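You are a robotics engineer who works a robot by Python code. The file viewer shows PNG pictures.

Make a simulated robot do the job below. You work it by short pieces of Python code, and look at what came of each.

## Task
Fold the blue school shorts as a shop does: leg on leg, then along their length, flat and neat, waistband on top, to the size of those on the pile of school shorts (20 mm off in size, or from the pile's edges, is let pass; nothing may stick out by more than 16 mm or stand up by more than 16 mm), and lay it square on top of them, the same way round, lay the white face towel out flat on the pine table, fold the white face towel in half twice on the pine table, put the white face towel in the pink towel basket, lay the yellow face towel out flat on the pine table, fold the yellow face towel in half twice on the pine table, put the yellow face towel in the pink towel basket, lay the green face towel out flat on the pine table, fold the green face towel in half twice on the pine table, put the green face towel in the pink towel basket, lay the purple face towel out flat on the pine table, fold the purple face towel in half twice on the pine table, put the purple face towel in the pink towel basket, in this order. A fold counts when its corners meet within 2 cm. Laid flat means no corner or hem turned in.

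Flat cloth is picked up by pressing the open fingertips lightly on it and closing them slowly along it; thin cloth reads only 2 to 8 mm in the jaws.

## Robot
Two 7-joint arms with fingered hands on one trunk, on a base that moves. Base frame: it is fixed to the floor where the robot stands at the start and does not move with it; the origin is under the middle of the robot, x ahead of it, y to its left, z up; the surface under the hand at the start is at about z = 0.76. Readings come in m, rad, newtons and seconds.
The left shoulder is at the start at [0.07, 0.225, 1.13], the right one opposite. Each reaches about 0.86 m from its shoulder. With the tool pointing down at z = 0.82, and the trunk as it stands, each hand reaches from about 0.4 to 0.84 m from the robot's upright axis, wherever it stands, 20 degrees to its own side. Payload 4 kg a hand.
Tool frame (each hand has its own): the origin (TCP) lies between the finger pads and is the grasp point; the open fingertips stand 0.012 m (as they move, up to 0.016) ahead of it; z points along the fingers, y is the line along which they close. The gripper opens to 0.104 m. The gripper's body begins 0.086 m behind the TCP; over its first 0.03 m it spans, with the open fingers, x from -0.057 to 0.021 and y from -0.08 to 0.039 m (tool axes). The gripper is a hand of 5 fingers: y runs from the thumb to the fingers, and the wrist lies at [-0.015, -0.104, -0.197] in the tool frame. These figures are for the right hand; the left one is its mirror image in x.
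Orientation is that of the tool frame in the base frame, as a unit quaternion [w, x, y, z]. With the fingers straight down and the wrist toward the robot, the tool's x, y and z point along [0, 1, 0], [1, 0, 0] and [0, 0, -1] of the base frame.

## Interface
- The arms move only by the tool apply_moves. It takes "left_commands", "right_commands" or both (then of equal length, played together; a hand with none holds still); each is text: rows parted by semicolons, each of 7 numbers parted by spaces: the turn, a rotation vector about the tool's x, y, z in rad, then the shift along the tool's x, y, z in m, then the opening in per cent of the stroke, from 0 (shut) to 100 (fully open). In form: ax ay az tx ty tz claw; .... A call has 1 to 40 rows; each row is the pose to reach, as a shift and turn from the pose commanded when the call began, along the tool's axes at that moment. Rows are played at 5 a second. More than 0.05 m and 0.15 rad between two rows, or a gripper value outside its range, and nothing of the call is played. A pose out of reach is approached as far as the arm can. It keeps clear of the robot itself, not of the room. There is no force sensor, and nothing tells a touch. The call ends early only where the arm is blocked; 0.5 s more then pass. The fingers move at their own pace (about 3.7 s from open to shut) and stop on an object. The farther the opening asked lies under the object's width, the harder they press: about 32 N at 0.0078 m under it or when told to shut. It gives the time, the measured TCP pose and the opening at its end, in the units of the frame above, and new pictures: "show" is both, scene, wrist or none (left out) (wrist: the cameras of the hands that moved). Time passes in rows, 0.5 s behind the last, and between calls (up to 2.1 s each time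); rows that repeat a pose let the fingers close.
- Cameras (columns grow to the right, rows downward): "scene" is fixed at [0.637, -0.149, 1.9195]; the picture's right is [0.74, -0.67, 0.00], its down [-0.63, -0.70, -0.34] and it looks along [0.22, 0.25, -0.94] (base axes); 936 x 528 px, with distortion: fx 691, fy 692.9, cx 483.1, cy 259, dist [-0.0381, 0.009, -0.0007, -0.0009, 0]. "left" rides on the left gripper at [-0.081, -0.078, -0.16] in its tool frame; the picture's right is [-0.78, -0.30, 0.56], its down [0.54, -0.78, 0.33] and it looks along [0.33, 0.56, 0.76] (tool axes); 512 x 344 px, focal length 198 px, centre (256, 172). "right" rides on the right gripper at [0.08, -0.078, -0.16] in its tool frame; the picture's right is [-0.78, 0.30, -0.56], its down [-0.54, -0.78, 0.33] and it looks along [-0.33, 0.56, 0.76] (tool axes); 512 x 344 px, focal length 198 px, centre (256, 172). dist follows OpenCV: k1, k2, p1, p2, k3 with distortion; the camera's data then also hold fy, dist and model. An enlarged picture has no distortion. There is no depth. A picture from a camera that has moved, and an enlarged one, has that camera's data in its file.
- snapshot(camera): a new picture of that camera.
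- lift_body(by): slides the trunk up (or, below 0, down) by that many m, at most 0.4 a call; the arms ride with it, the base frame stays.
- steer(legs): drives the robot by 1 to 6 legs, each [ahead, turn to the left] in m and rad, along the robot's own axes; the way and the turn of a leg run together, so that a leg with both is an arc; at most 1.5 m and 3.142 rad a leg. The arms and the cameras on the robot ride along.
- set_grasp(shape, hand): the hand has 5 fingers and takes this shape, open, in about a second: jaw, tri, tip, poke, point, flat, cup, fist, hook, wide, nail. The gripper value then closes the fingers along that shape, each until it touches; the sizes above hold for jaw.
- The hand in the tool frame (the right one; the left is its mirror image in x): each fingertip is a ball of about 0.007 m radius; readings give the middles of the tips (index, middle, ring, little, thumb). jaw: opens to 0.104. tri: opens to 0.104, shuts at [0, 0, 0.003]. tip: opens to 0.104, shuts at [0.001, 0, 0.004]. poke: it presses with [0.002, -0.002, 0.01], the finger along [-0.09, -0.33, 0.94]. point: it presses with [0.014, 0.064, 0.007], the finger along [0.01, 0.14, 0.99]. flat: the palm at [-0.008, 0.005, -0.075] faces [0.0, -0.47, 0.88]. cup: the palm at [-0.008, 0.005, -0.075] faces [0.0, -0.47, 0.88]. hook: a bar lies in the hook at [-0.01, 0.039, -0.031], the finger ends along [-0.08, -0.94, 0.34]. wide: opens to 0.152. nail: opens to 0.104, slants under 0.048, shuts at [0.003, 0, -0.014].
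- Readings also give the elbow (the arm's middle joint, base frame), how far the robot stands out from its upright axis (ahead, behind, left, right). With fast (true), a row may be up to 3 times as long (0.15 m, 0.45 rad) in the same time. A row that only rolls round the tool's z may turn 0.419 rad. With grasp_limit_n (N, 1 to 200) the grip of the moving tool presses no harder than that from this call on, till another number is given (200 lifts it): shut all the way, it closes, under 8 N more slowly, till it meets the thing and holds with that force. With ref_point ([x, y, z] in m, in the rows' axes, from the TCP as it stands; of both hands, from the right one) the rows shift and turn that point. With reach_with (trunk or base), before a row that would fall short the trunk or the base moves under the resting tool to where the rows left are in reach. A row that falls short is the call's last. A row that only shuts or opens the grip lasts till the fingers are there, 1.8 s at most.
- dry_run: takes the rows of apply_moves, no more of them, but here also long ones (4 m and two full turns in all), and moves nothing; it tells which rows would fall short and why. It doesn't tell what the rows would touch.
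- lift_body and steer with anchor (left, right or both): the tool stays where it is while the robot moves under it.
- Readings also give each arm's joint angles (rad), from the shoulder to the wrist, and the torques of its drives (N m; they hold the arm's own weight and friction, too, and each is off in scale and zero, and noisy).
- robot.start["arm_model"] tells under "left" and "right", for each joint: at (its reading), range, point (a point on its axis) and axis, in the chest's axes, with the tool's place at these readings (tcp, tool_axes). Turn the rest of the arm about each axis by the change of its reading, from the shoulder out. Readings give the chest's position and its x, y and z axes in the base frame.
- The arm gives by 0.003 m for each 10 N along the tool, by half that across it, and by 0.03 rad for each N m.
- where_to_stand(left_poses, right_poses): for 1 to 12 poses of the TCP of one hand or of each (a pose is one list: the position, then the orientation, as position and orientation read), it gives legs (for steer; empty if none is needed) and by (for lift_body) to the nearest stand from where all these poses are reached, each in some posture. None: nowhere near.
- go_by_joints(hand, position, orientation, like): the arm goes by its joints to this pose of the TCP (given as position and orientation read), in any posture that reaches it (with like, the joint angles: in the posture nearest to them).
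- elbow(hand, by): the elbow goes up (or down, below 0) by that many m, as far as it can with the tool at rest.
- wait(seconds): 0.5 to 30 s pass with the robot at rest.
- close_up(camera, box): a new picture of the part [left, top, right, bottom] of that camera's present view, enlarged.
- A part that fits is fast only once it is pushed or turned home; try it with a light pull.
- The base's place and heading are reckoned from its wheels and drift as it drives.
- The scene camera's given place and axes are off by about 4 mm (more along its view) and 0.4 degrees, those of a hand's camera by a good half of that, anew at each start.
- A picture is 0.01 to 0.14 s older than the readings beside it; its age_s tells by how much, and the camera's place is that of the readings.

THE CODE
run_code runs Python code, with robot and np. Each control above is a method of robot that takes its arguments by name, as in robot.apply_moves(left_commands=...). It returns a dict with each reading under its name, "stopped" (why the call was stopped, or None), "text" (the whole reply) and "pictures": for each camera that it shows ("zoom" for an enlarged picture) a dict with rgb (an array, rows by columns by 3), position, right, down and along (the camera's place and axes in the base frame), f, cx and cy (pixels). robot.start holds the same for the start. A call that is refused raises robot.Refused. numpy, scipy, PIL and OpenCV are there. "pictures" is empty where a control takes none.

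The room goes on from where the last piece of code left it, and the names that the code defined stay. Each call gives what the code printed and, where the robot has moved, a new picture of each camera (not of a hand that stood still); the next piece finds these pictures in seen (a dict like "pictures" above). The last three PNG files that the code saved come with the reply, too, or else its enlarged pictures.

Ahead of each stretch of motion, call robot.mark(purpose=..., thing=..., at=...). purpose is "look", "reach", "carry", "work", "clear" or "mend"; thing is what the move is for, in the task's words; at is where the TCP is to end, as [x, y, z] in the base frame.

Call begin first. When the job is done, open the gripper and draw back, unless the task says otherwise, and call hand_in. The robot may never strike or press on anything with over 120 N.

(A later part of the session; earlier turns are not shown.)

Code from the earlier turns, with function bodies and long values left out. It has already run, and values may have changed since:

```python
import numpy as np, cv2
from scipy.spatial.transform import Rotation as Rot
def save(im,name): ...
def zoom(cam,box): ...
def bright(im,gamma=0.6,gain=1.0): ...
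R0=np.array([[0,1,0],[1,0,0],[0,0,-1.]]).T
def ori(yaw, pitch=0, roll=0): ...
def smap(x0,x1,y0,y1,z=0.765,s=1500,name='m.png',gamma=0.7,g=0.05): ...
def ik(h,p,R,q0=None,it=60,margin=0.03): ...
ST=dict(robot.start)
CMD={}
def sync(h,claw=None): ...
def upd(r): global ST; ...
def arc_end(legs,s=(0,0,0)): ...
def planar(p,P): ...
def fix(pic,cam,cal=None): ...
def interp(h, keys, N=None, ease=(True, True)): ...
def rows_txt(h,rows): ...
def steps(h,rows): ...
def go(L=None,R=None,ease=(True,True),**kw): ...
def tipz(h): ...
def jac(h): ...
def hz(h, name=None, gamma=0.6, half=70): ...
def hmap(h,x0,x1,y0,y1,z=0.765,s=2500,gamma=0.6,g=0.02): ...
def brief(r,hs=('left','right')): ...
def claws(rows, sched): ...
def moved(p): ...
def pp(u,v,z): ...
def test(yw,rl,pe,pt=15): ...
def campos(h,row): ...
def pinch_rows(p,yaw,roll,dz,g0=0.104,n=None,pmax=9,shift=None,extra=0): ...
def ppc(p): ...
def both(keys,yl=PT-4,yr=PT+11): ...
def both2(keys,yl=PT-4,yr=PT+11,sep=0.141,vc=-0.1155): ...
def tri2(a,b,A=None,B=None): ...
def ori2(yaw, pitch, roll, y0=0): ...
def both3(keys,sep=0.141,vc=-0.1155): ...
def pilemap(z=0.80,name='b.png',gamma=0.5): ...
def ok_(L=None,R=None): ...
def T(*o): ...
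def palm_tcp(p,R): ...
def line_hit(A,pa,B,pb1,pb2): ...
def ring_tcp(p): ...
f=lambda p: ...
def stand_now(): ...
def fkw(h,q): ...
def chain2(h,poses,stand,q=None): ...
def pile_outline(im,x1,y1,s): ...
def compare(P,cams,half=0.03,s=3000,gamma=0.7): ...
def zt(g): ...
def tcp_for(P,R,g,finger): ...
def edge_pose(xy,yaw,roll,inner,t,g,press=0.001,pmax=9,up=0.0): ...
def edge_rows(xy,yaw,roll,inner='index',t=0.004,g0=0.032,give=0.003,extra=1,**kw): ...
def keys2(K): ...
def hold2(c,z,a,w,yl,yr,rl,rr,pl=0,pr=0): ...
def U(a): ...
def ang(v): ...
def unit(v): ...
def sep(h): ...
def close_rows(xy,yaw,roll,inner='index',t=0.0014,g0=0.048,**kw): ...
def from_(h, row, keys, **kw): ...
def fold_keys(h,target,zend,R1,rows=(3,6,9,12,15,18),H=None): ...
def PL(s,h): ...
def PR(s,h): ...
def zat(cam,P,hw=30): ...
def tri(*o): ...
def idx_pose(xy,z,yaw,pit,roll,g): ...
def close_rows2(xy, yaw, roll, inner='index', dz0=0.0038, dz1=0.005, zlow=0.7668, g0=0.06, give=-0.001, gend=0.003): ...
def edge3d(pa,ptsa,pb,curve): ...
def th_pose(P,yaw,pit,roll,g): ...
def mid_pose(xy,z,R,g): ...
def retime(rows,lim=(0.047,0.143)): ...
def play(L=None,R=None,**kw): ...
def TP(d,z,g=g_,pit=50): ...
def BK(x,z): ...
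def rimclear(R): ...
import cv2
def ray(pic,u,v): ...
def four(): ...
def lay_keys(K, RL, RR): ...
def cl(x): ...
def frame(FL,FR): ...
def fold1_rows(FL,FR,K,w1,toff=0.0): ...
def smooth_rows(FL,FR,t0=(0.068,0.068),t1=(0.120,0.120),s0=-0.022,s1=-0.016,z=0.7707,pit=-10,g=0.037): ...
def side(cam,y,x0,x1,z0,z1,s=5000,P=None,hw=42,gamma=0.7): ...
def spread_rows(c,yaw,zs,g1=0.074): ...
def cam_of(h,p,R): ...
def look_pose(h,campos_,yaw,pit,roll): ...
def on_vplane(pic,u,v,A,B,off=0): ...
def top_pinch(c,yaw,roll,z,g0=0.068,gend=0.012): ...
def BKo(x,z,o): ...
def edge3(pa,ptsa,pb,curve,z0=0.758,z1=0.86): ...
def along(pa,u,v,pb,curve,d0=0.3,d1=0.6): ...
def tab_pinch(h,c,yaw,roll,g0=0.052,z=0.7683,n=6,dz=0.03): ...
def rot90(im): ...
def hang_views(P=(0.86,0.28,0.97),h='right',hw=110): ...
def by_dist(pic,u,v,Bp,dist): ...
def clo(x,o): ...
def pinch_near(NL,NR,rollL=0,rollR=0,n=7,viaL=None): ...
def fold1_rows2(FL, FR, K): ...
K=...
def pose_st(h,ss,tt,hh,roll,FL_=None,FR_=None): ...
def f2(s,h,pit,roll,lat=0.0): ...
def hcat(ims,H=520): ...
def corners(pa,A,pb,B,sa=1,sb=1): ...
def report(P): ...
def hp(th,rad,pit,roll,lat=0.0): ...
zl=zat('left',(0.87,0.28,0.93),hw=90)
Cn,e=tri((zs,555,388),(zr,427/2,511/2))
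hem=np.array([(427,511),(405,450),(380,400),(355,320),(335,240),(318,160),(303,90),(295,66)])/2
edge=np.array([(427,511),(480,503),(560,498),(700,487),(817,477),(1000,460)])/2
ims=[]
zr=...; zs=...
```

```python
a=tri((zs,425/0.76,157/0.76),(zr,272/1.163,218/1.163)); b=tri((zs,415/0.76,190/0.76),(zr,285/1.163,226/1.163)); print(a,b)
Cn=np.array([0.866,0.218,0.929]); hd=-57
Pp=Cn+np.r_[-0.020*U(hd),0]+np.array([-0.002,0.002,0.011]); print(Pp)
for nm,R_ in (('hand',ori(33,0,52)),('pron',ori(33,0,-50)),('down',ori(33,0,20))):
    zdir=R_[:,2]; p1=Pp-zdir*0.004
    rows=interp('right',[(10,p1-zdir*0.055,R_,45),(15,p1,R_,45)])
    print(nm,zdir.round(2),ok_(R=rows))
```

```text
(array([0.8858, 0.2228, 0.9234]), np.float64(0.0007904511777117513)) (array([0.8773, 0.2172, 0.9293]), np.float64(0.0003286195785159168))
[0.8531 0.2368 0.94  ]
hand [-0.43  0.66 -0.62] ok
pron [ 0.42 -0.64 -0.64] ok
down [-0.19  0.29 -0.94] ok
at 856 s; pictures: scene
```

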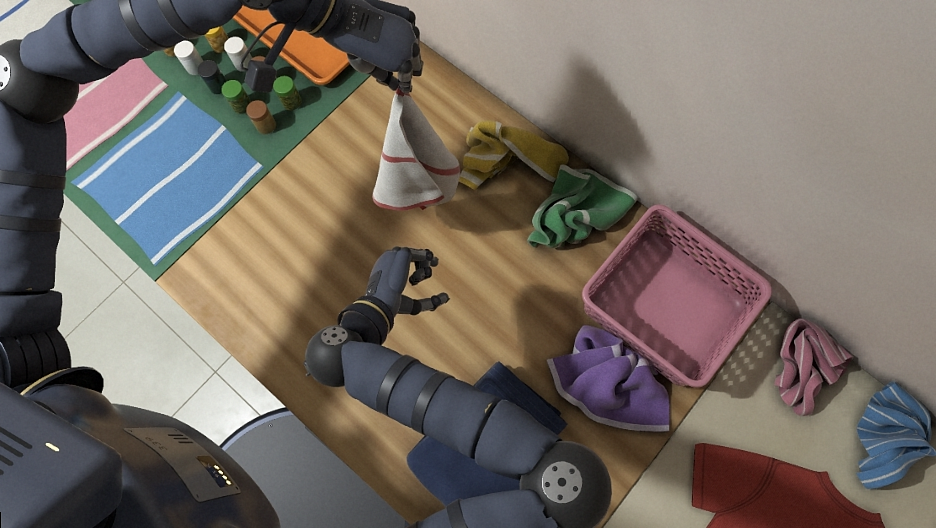

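```python
def ypr(R):
    M=R@R0.T
    a=Rot.from_matrix(M).as_euler('ZXY',degrees=True); return np.round([a[0],-a[2],a[1]],1)
for nm in ('RL','RR','RL0','RR0'):
    if nm in globals(): print(nm,ypr(globals()[nm]))
print(K if 'K' in globals() else None)
Pp=np.array([0.868,0.2385,0.936]); R_=ori(38,0,52); zdir=R_[:,2]; p1=Pp-zdir*0.004
A=interp('right',[(7,(0.865,0.135,0.985),ori(48,0,10),42),(13,p1-zdir*0.05,R_,42),(18,p1,R_,42)],)
rows=A+[(p1,R_,0)]
print(ok_(R=rows))
robot.mark(purpose='mend',thing='white face towel',at=[float(v) for v in p1])
r=play(R=rows); print(sep('left'),sep('right'))
save(cv2.resize(hz('right',half=95),None,fx=2,fy=2,interpolation=cv2.INTER_CUBIC),'b.png')
zl=zat('left',(0.87,0.26,0.95),hw=90); save(cv2.resize(bright(zl['rgb'],0.7),None,fx=2,fy=2,interpolation=cv2.INTER_CUBIC),'c.png')
```

```text
RL [-61.7   0.4   0. ]
RR [90.3  0.4 -4. ]
RL0 [-61.   -0.4   6. ]
RR0 [ 1.  -0.4  8. ]
[(3, -0.222, 0.066, 0.15, (-0.002, 0.108), (0, -0.093)), (6, -0.185, 0.099, 0.4, (0.002, 0.111), (0, -0.098)), (9, -0.145, 0.112, 0.65, (0.006, 0.111), (-0.001, -0.103)), (12, -0.118, 0.072, 0.85, (0.01, 0.11), (-0.002, -0.106)), (15, -0.087, 0.047, 1, (0.013, 0.109), (-0.003, -0.107)), (18, -0.058, 0.042, 1, (0.014, 0.109), (-0.003, -0.107))]
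ok
t 861.5 stopped: None chest z 1.1293 
   right [0.8694 0.2362 0.9384] err [-0.5  0.2 -0.1] rot 0.003 gap 0.0027 q [ 1.23  0.44 -1.25  1.28  1.91 -0.78  0.32]
0.016024356461337222 0.017582661914511126
at 863 s; pictures: scene, right, b.png, c.png
```

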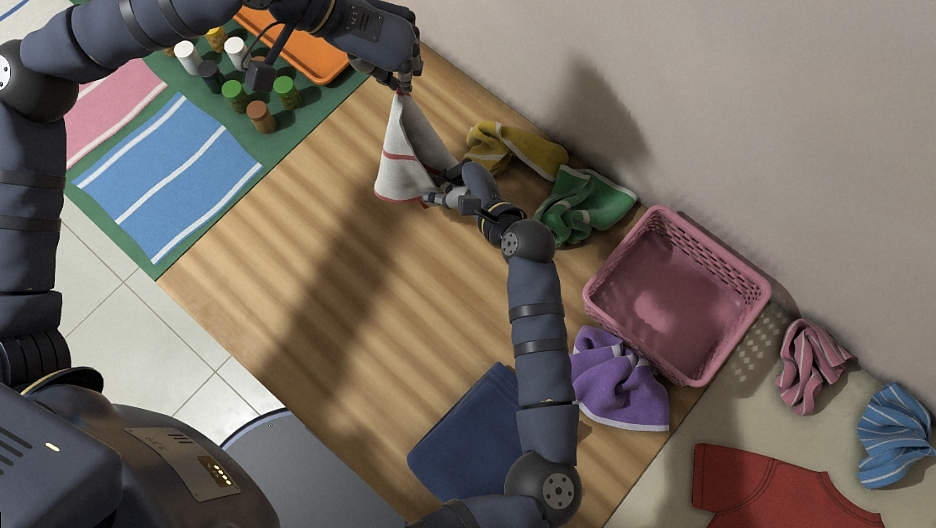

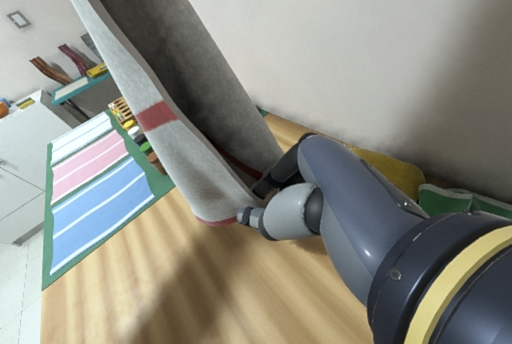

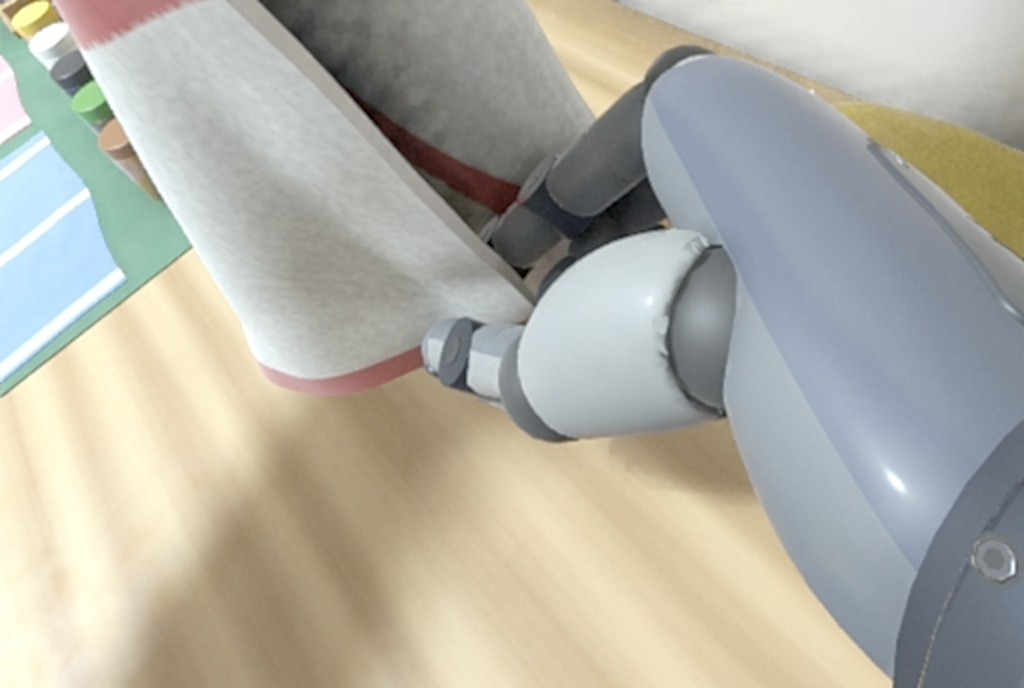

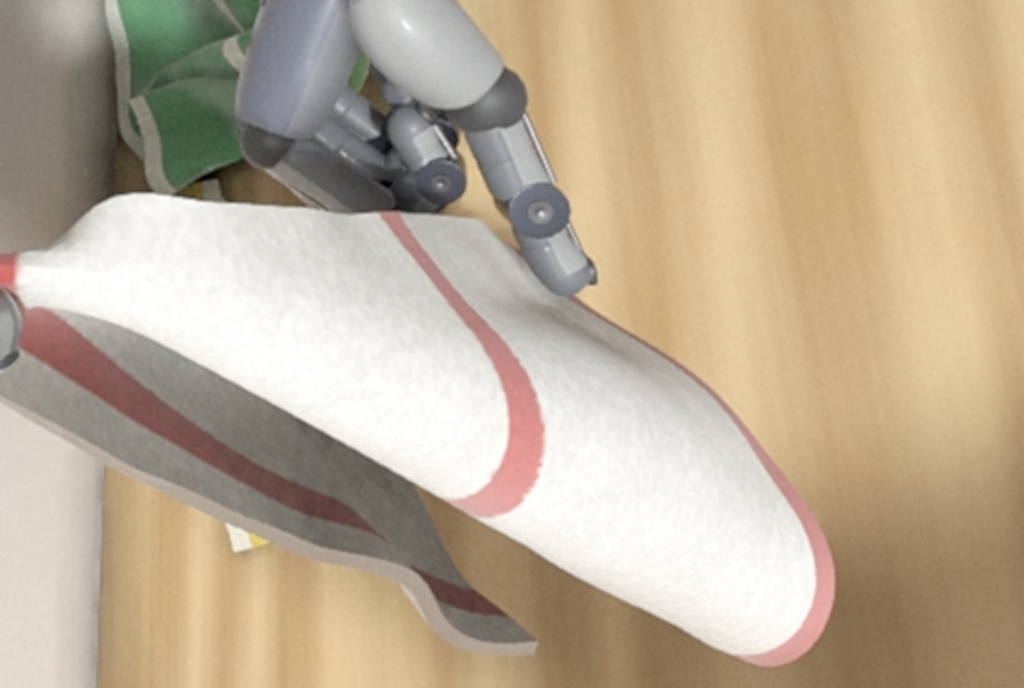

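```python
def spread_rows2(c1,w1,RL1,RR1,n=16,a=99):
    pL,RL_,_=CMD['left']; pR,RR_,_=CMD['right']; c0=(pL+pR)/2; d0=pL-pR; w0=np.linalg.norm(d0); d0=d0/w0; d1=np.r_[U(a),0]
    om=np.arccos(d0@d1); kl=[];kr=[]
    sl=lambda A,B,f: A@Rot.from_rotvec(Rot.from_matrix(A.T@B).as_rotvec()*f).as_matrix()
    for f in (0.25,0.5,0.75,1.0):
        d=(np.sin((1-f)*om)*d0+np.sin(f*om)*d1)/np.sin(om); w=w0+(w1-w0)*f-0.012*np.sin(np.pi*f); c=c0+(np.array(c1)-c0)*f
        kl.append((int(n*f),c+d*w/2,sl(RL_,RL1,f),0)); kr.append((int(n*f),c-d*w/2,sl(RR_,RR1,f),0))
    return interp('left',kl),interp('right',kr)
L,R=spread_rows2((*cl(0.885),1.05),0.226,ori(9,0,6),ori(12,0,-10))
print(ok_(L=L,R=R))
robot.mark(purpose='mend',thing='white face towel',at=[float(v) for v in R[-1][0]])
r=play(L=L,R=R); print(sep('left'),sep('right'))
zs=zat('scene',(0.885,0.26,0.97),hw=130); save(bright(zs['rgb'],0.8),'a.png')
save(hcat([hz('left',half=95),hz('right',half=95)]),'b.png')
```

```text
ok
t 869.5 stopped: None chest z 1.1292 
   left [0.8669 0.3716 1.0493] err [-0.4  0.1 -0.7] rot 0.006 gap 0.0000 q [ 2.15  0.62 -2.04  1.63  1.43 -1.14  1.  ]
   right [0.9027 0.1484 1.0503] err [0.  0.1 0.3] rot 0.003 gap 0.0000 q [ 1.92  0.29 -1.7   1.44  1.26 -1.42  1.07]
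0.015445387661046259 0.012800390619039717
at 871 s; pictures: scene, right, left, a.png, b.png
```

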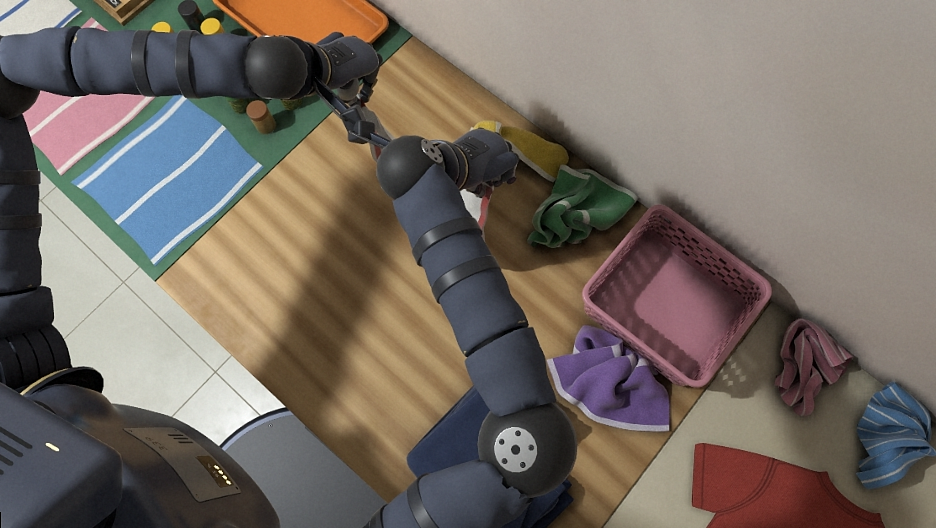

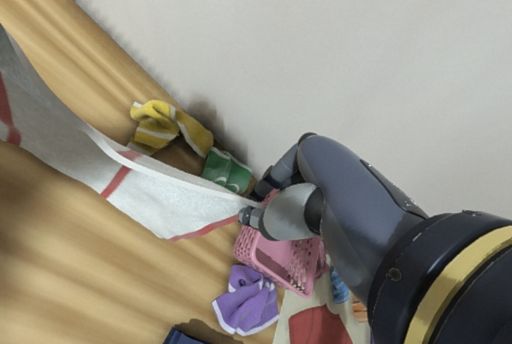

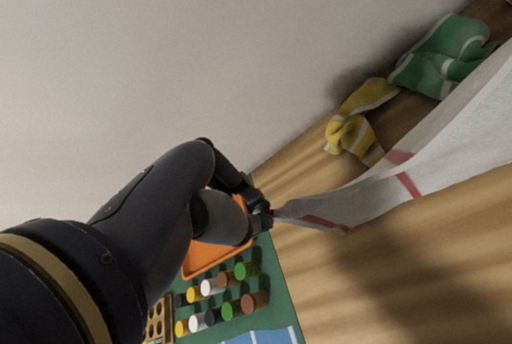

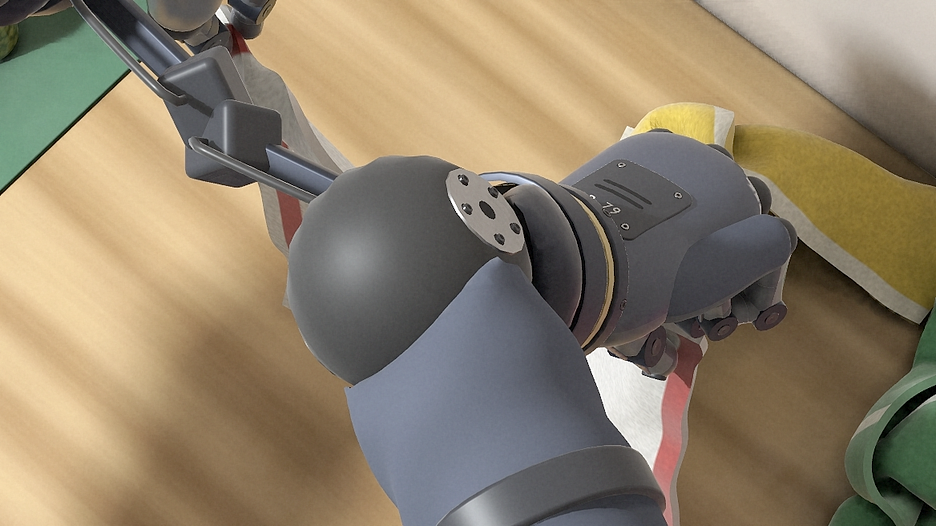

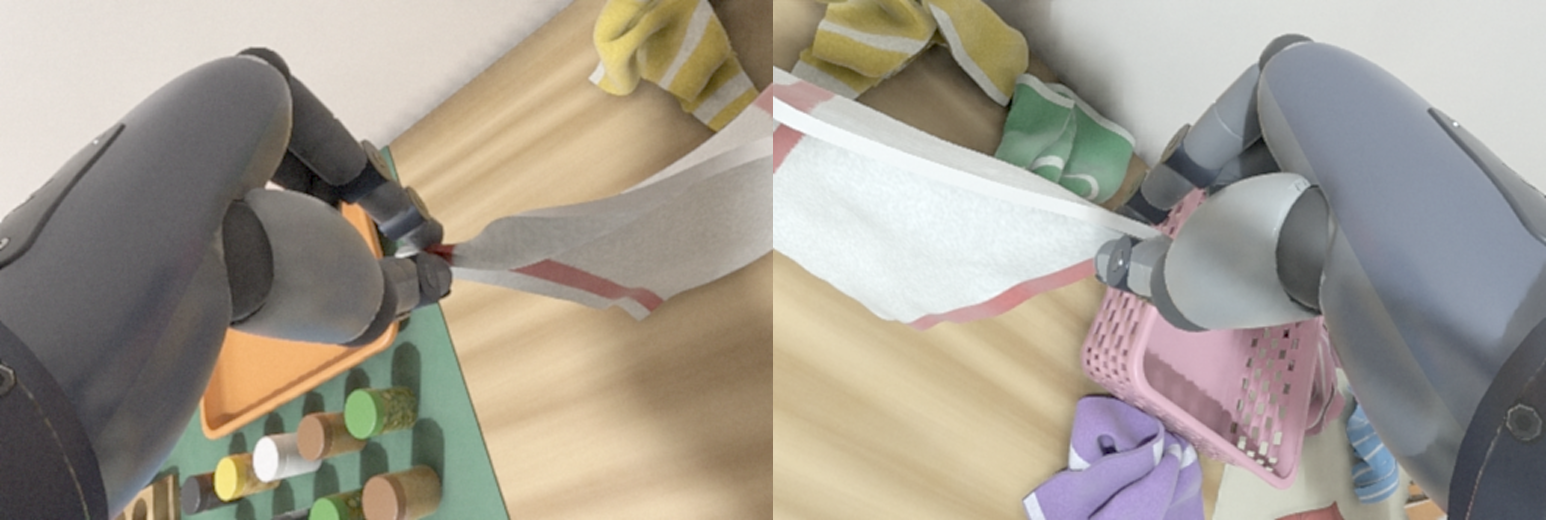

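```python
def camgap(L,R):
    n=max(len(L),len(R)); o=[]
    for i in range(n):
        l=L[min(i,len(L)-1)]; r=R[min(i,len(R)-1)]
        o.append(np.linalg.norm(cam_of('left',l[0],l[1])['position']-cam_of('right',r[0],r[1])['position']))
    return np.round(min(o),3),np.round(o[-1],3)
print(camgap([CMD['left']],[CMD['right']]))
RL=ori(35,0,-12); RR=ori(12,0,8)
kl,kr=lay_keys([(8,cl(0.895),1.04,99,0.234)],RL,RR); L=interp('left',kl); R=interp('right',kr)
print(camgap(L,R),ok_(L=L,R=R))
r=play(L=L,R=R); print(sep('left'),sep('right'))
zs=zat('scene',(0.885,0.26,0.97),hw=130); save(bright(zs['rgb'],0.8),'a.png')
```

```text
(np.float64(0.029), np.float64(0.029))
(np.float64(0.032), np.float64(0.111)) ok
t 876.2 stopped: None chest z 1.1288 
   left [0.8765 0.3763 1.04  ] err [-0.2 -0.8  0. ] rot 0.003 gap 0.0000 q [ 2.13  0.67 -2.05  1.66  1.36 -1.14  1.57]
   right [0.9131 0.1464 1.0401] err [-0.2  0.5  0.1] rot 0.006 gap 0.0000 q [ 1.82  0.46 -1.62  1.51  1.3  -1.21  1.13]
0.015597756248896828 0.012800390619039717
at 877 s; pictures: scene, right, left, a.png
```

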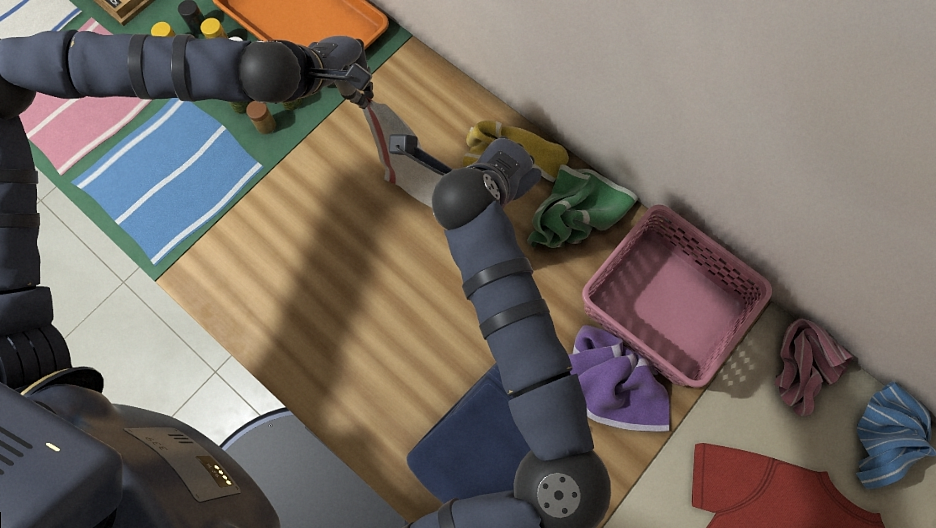

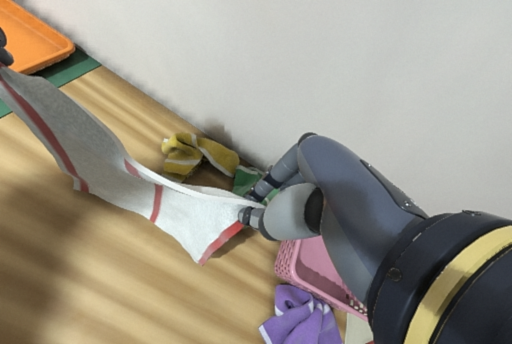

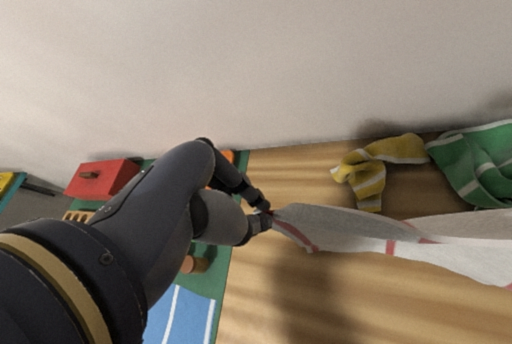

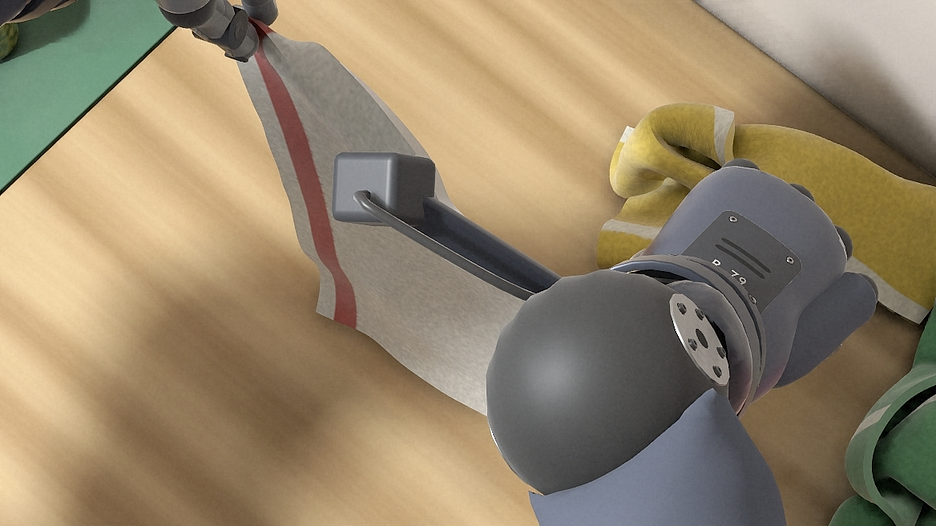

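```python
zl=zoom('left',[240,130,512,313]); zr_=zoom('right',[0,50,290,245])
save(cv2.resize(bright(zl['rgb'],0.6),None,fx=2,fy=2,interpolation=cv2.INTER_CUBIC),'c.png'); save(cv2.resize(bright(zr_['rgb'],0.8),None,fx=2,fy=2,interpolation=cv2.INTER_CUBIC),'b.png')
```

```text
at 877 s; pictures: c.png, b.png
```

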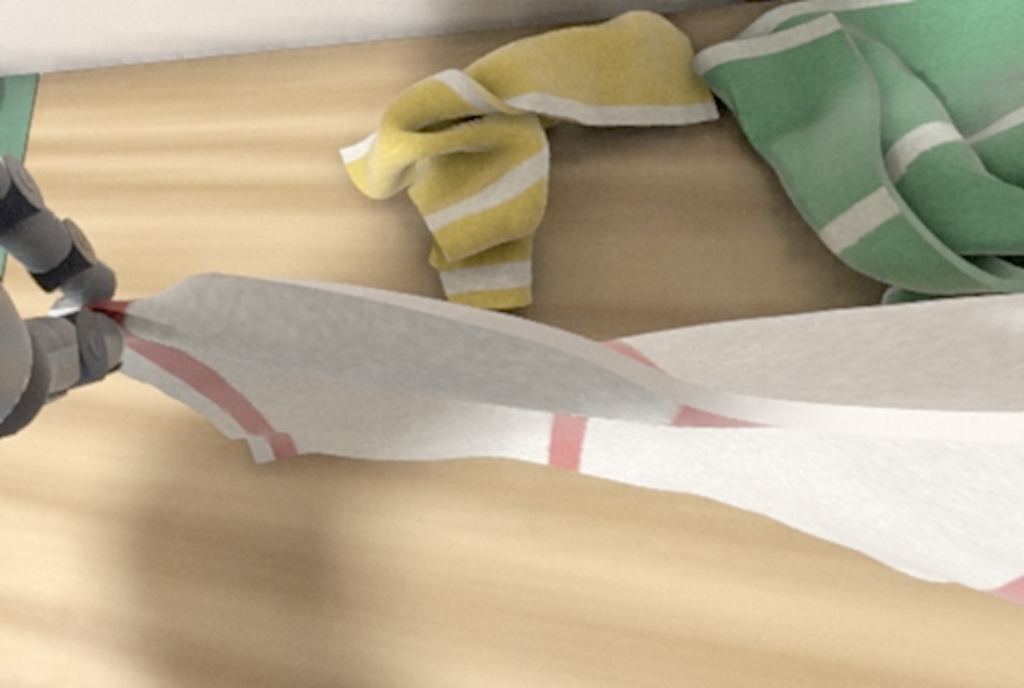

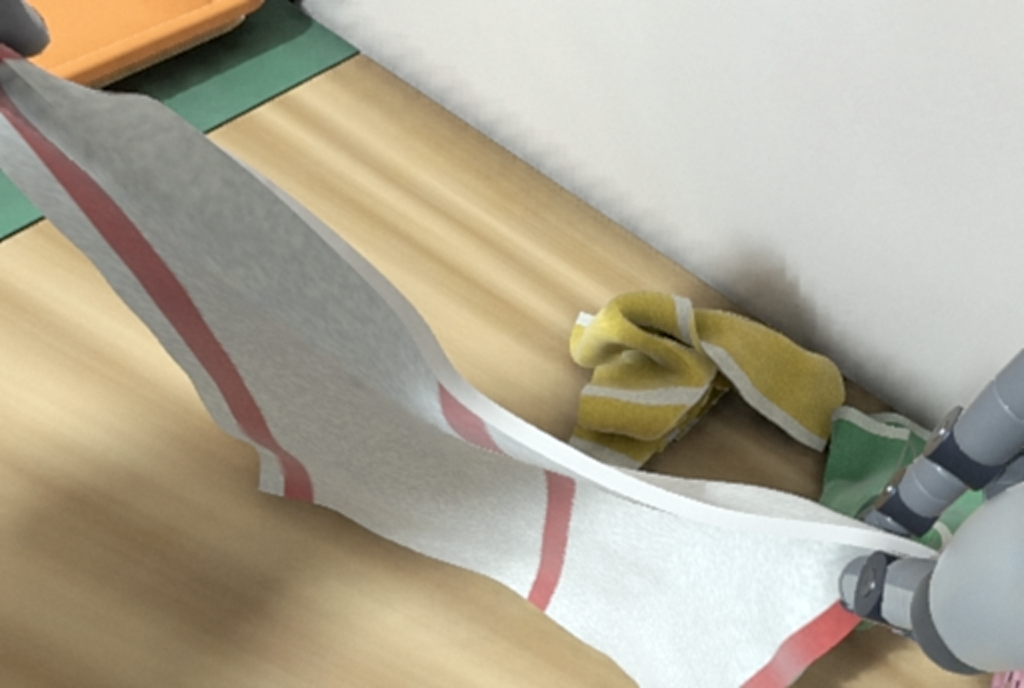

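```python
def lay_rows(w,RLs,RRs,dz=0.0,o=0.0,n0=4):
    # RLs/RRs: (start, end) yaw-pitch-roll triples
    K=[(n0,clo(0.905,o),1.006+dz,0.1),(n0+4,clo(0.862,o),0.982+dz*0.8,0.3),(n0+8,clo(0.80,o),0.937+dz*0.5,0.55),(n0+13,clo(0.722,o),0.868+dz*0.2,0.85),(n0+19,clo(0.66,o),0.815,1.0)]
    d=np.r_[U(99),0]; out=[]
    for h,sg,(a,b) in (('left',1,RLs),('right',-1,RRs)):
        a=np.array(a,float); b=np.array(b,float)
        keys=[(row,np.r_[c,z]+sg*d*w/2,ori(*(a+(b-a)*f)),0) for row,c,z,f in K]
        A=interp(h,keys); p=A[-1][0]; s=np.r_[U(9),0]
        B=claws(from_(h,A[-1],[(4,p-0.008*s+[0,0,0.002],None,46),(9,p-0.022*s+[0,0,0.016],None,46),(13,p-0.024*s+[0,0,0.05],None,46)]),{0:46})
        out.append(A+B)
    return out
for le,re_ in (((-10,5,-10),(25,5,8)),((-25,5,-6),(35,5,6)),((10,-8,-10),(15,0,8))):
    L,R=lay_rows(0.232,((35,0,-12),le),((12,0,8),re_)); print(le,re_,camgap(L,R),ok_(L=L,R=R))
```

```text
(-10, 5, -10) (25, 5, 8) (np.float64(0.111), np.float64(0.182)) left hand would fall short: row 34.. (row 34: joint 4 at its end (1 is at the shoulder); short by 0.009 m and 0.0 rad; the last pose is in reach with 
(-25, 5, -6) (35, 5, 6) (np.float64(0.111), np.float64(0.214)) ok
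(10, -8, -10) (15, 0, 8) (np.float64(0.111), np.float64(0.137)) ok
at 877 s; pictures: scene
```

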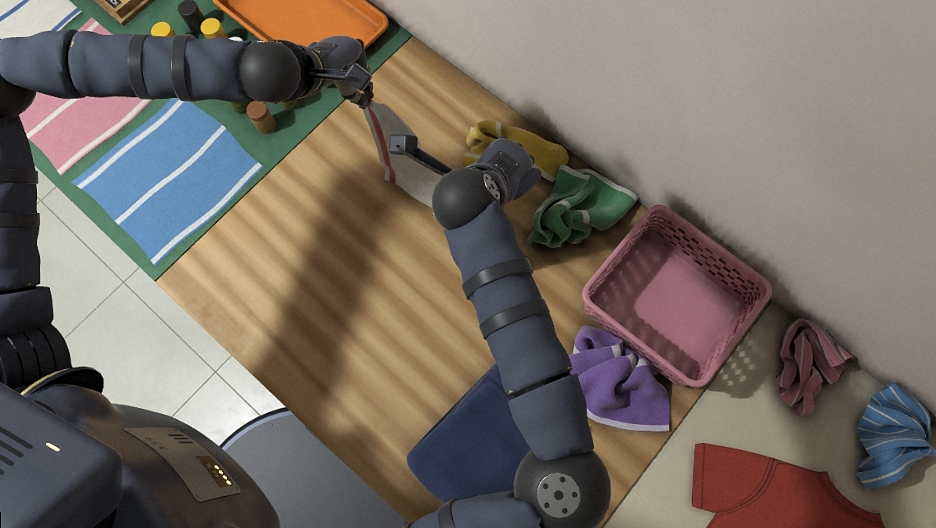

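```python
L,R=lay_rows(0.232,((35,0,-12),(12,-8,-10)),((12,0,8),(15,0,8)))
robot.mark(purpose='mend',thing='white face towel',at=[0.66,0.224,0.815])
r=play(L=L,R=R)
smap(0.54,0.94,0.03,0.45,z=0.765,s=2000,name='a.png',g=0.02)
save(hcat([hmap('left',0.54,0.72,0.22,0.42,s=3000),hmap('right',0.56,0.74,0.03,0.23,s=3000)]),'b.png')
```

```text
DRY: left hand would fall short: row 36 (row 36: joint 4 at its end (1 is at the shoulder); short by 0.005 m and 0.0 rad; the last pose is in reach with the trunk moved by 0.05 m; with reach_with the robot looks for a place from which the rows are in reach)
Traceback (most recent call last):
  File "code359", line 3, in <module>
    r=play(L=L,R=R)
  File "code168", line 22, in play
    return _play0(rows.get('left'),rows.get('right'),**kw)
  File "code29", line 20, in play
    if not ok: raise RuntimeError('not in reach; nothing moved')
               ^^^^^^^^^^^^^^^^^^^^^^^^^^^^^^^^^^^^^^^^^^^^^^^^^
RuntimeError: not in reach; nothing moved
at 877 s; pictures: scene
```

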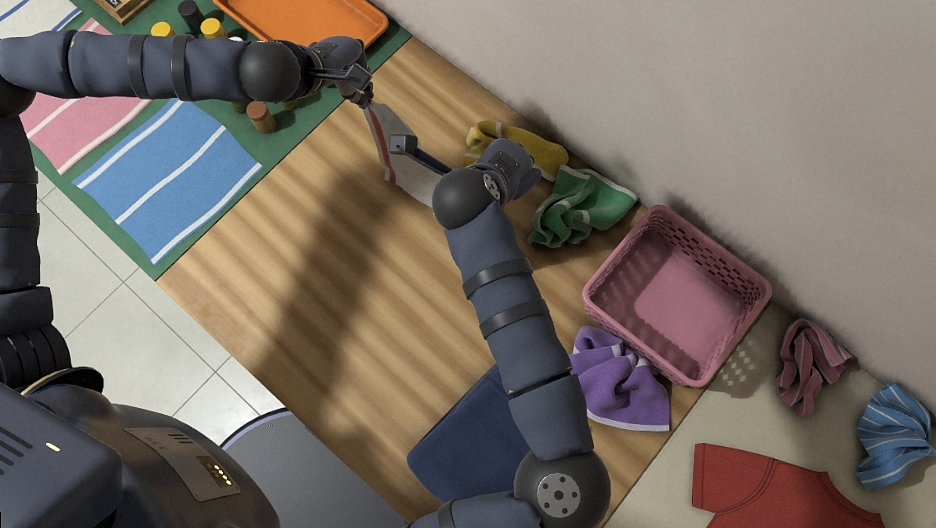

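```python
def lay_rows(w,RLs,RRs,dz=0.0,o=0.0,n0=4,hover=True):
    K=[(n0,clo(0.905,o),1.006+dz,0.1),(n0+4,clo(0.862,o),0.982+dz*0.8,0.3),(n0+8,clo(0.80,o),0.937+dz*0.5,0.55),(n0+13,clo(0.722,o),0.868+dz*0.2,0.85),(n0+19,clo(0.66,o),0.815,1.0)]
    d=np.r_[U(99),0]; out=[]
    for h,sg,(a,b),hv in (('left',1,RLs,((0.622,0.365,0.862),ori(-62,0,-2))),('right',-1,RRs,((0.662,0.085,0.862),ori(80,0,0)))):
        a=np.array(a,float); b=np.array(b,float)
        keys=[(row,np.r_[c,z]+sg*d*w/2,ori(*(a+(b-a)*f)),0) for row,c,z,f in K]
        A=interp(h,keys); p=A[-1][0]; s=np.r_[U(9),0]
        B=claws(from_(h,A[-1],[(4,p-0.008*s+[0,0,0.002],None,46),(9,p-0.021*s+[0,0,0.016],None,46),(19,hv[0],hv[1],46)]),{0:46})
        out.append(A+B)
    return out
L,R=lay_rows(0.232,((35,0,-12),(8,-10,-10)),((12,0,8),(15,0,8)))
print(camgap(L,R),ok_(L=L,R=R))
robot.mark(purpose='mend',thing='white face towel',at=[0.66,0.224,0.815])
r=play(L=L,R=R)
smap(0.54,0.94,0.03,0.45,z=0.765,s=2000,name='a.png',g=0.02)
save(hcat([hmap('left',0.54,0.72,0.22,0.42,s=3000),hmap('right',0.56,0.74,0.03,0.23,s=3000)]),'b.png')
```

```text
(np.float64(0.111), np.float64(0.38)) ok
t 886.2 stopped: None chest z 1.129 
   left [0.6214 0.3579 0.8576] err [-0.4 -0.8  0.5] rot 0.003 gap 0.0481 q [ 1.8   1.34 -2.1   2.28  1.53 -0.68 -0.08]
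   right [0.6606 0.0894 0.8574] err [-0.4  0.2  0.3] rot 0.004 gap 0.0477 q [ 1.81  0.78 -2.14  2.35  0.88 -0.64  0.9 ]
t 887.0 stopped: None chest z 1.1298 
   left [0.621  0.3644 0.862 ] err [-1.  -0.6  0. ] rot 0.005 gap 0.0481 q [ 1.78  1.34 -2.06  2.22  1.79 -0.74 -0.54]
   right [0.6617 0.0854 0.8625] err [-0.3  0.4  0.5] rot 0.005 gap 0.0477 q [ 1.89  0.77 -2.2   2.28  1.2  -0.5   0.42]
map: x=0.940-row/2000  y=0.450-col/2000
at 887 s; pictures: scene, right, left, a.png, b.png
```

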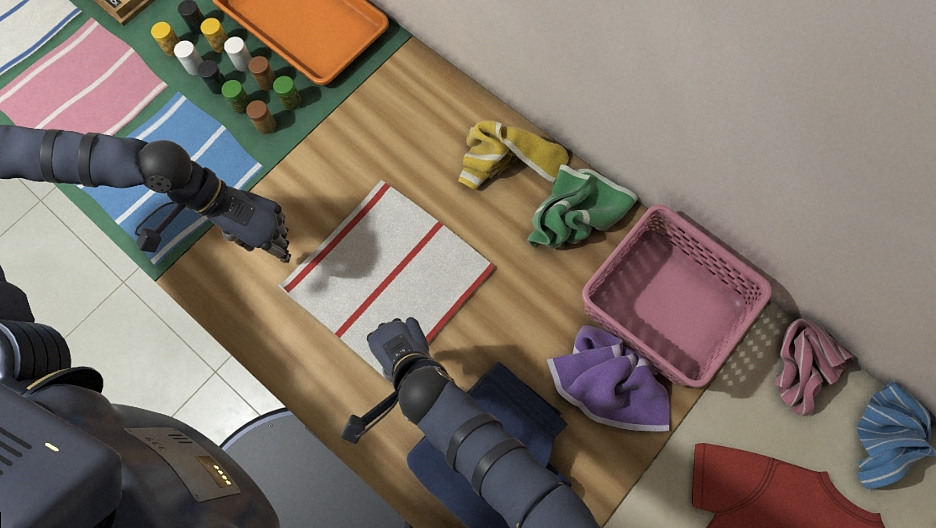

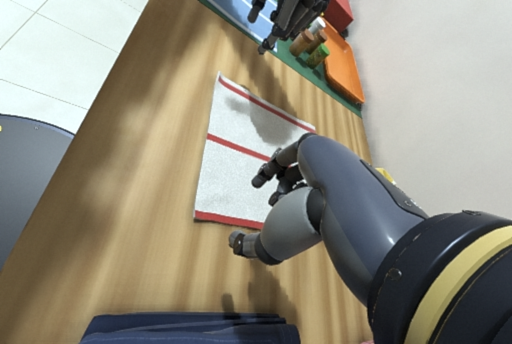

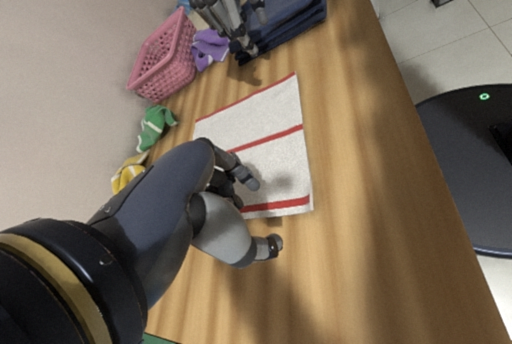

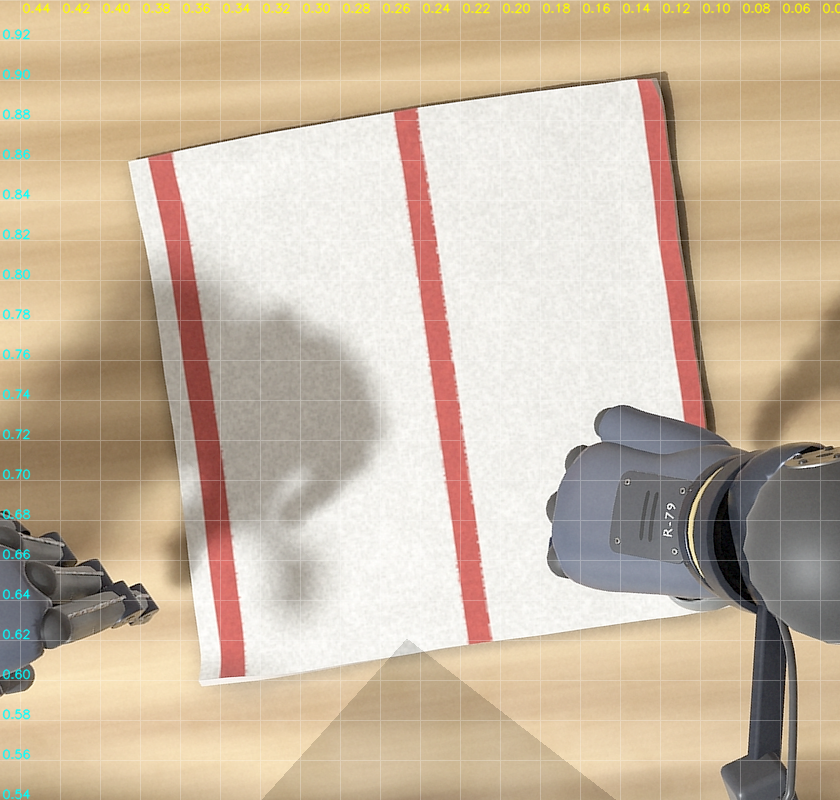

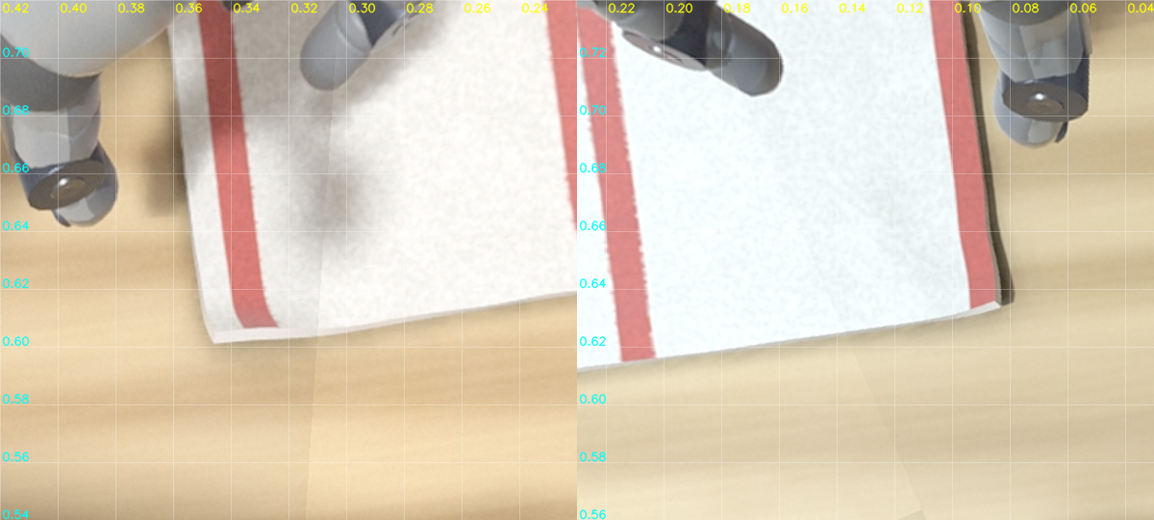

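```python
FL=np.array([0.860,0.3855]); FR=np.array([0.9005,0.1205]); NL=np.array([0.598,0.3495]); NR=np.array([0.635,0.085])
L,R=pinch_near(NL,NR,rollL=-2,n=8)
print(camgap(L,R),ok_(L=L,R=R))
robot.mark(purpose='work',thing='white face towel',at=[float(v) for v in R[-1][0]])
r=play(L=L,R=R); print(sep('left'),sep('right'))
save(hcat([hz('left'),hz('right')]),'b.png')
print(np.linalg.norm(CMD['left'][0]-CMD['right'][0]))
```

```text
(np.float64(0.31), np.float64(0.31)) ok
t 891.9 stopped: None chest z 1.1301 
   left [0.6295 0.315  0.8007] err [-0.6 -0.  -0.5] rot 0.005 gap 0.0000 q [ 1.59  1.13 -2.08  2.14  1.68 -0.55 -0.52]
   right [0.6555 0.1269 0.8007] err [-0.8 -0.1 -0.5] rot 0.003 gap 0.0000 q [ 1.65  0.63 -2.14  2.16  0.96 -0.48  0.52]
0.01604742970073401 0.0175524927004685
0.18986374401827358
at 892 s; pictures: scene, right, left, b.png
```

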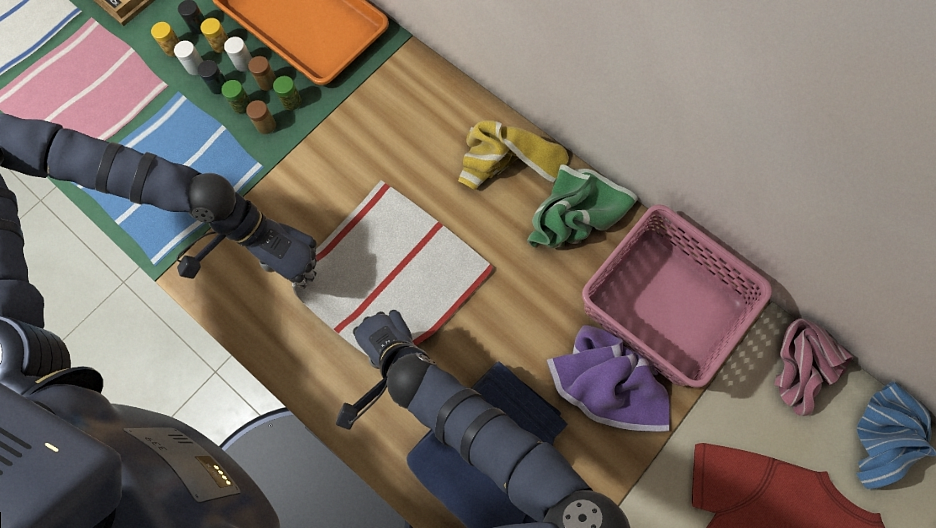

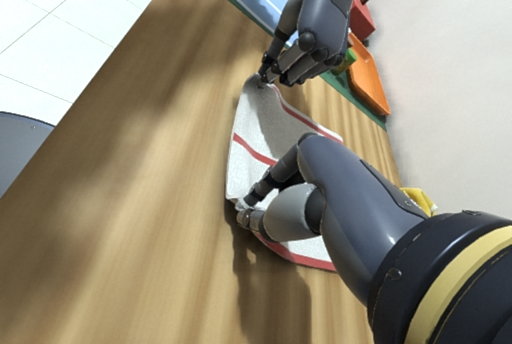

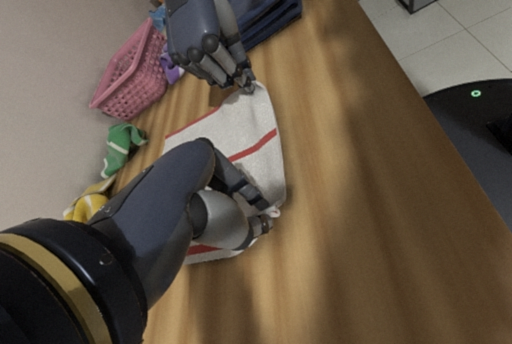

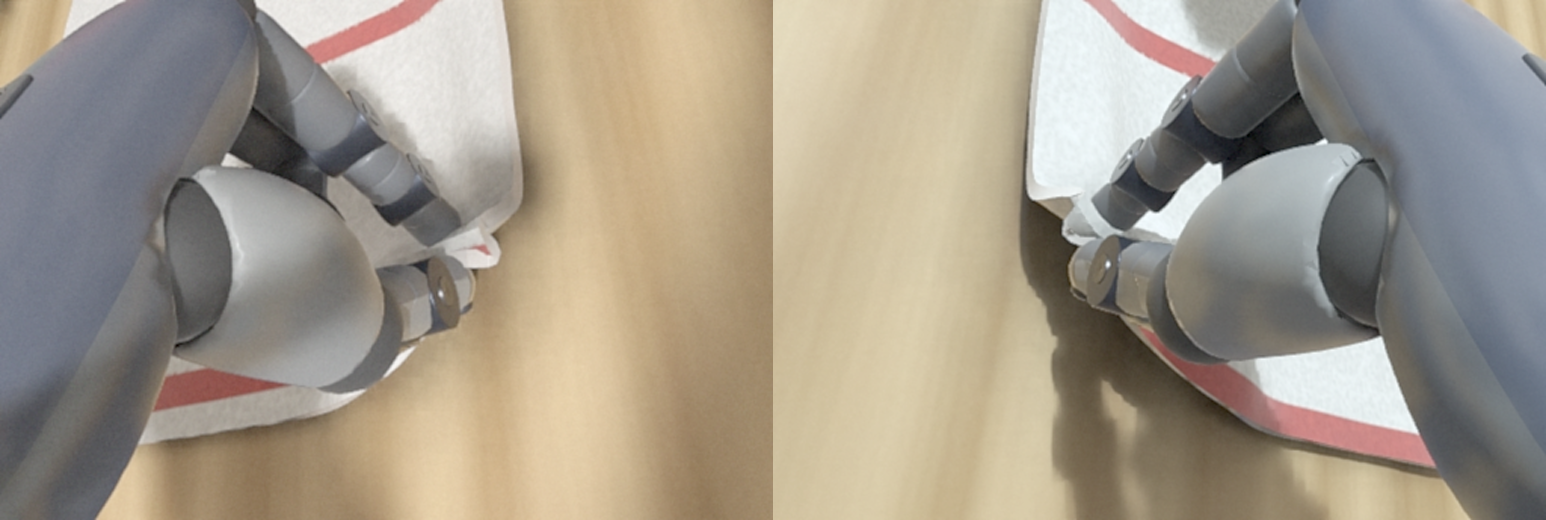

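```python
K1=[(3,-0.222,0.064,.15,0.191),(6,-0.185,0.097,.4,0.193),(9,-0.145,0.110,.65,0.195),(12,-0.118,0.070,.85,0.197),(15,-0.087,0.046,1,0.198),(18,-0.058,0.042,1,0.198)]
L,R=fold1_rows(FL,FR,K1,0.198,toff=-0.002)
print(camgap(L,R),ok_(L=L,R=R))
robot.mark(purpose='work',thing='white face towel',at=[float(v) for v in R[-1][0]])
r=play(L=L,R=R); print(sep('left'),sep('right'))
smap(0.68,0.94,0.08,0.42,z=0.769,s=2600,name='a.png',g=0.02)
save(hcat([hz('left',half=95),hz('right',half=95)]),'b.png')
```

```text
(np.float64(0.31), np.float64(0.362)) ok
t 896.2 stopped: None chest z 1.1295 
   left [0.8077 0.3399 0.8068] err [-0.6 -0.2 -0.2] rot 0.004 gap 0.0000 q [ 1.31  0.4  -1.66  0.6   2.44 -1.55 -1.05]
   right [0.8369 0.1447 0.8071] err [-1.3  0.3  0.1] rot 0.002 gap 0.0000 q [ 1.34  0.27 -1.7   0.78  2.43 -1.27 -0.88]
0.016451139778143033 0.0175524927004685
map: x=0.940-row/2600  y=0.420-col/2600
at 896 s; pictures: scene, right, left, a.png, b.png
```

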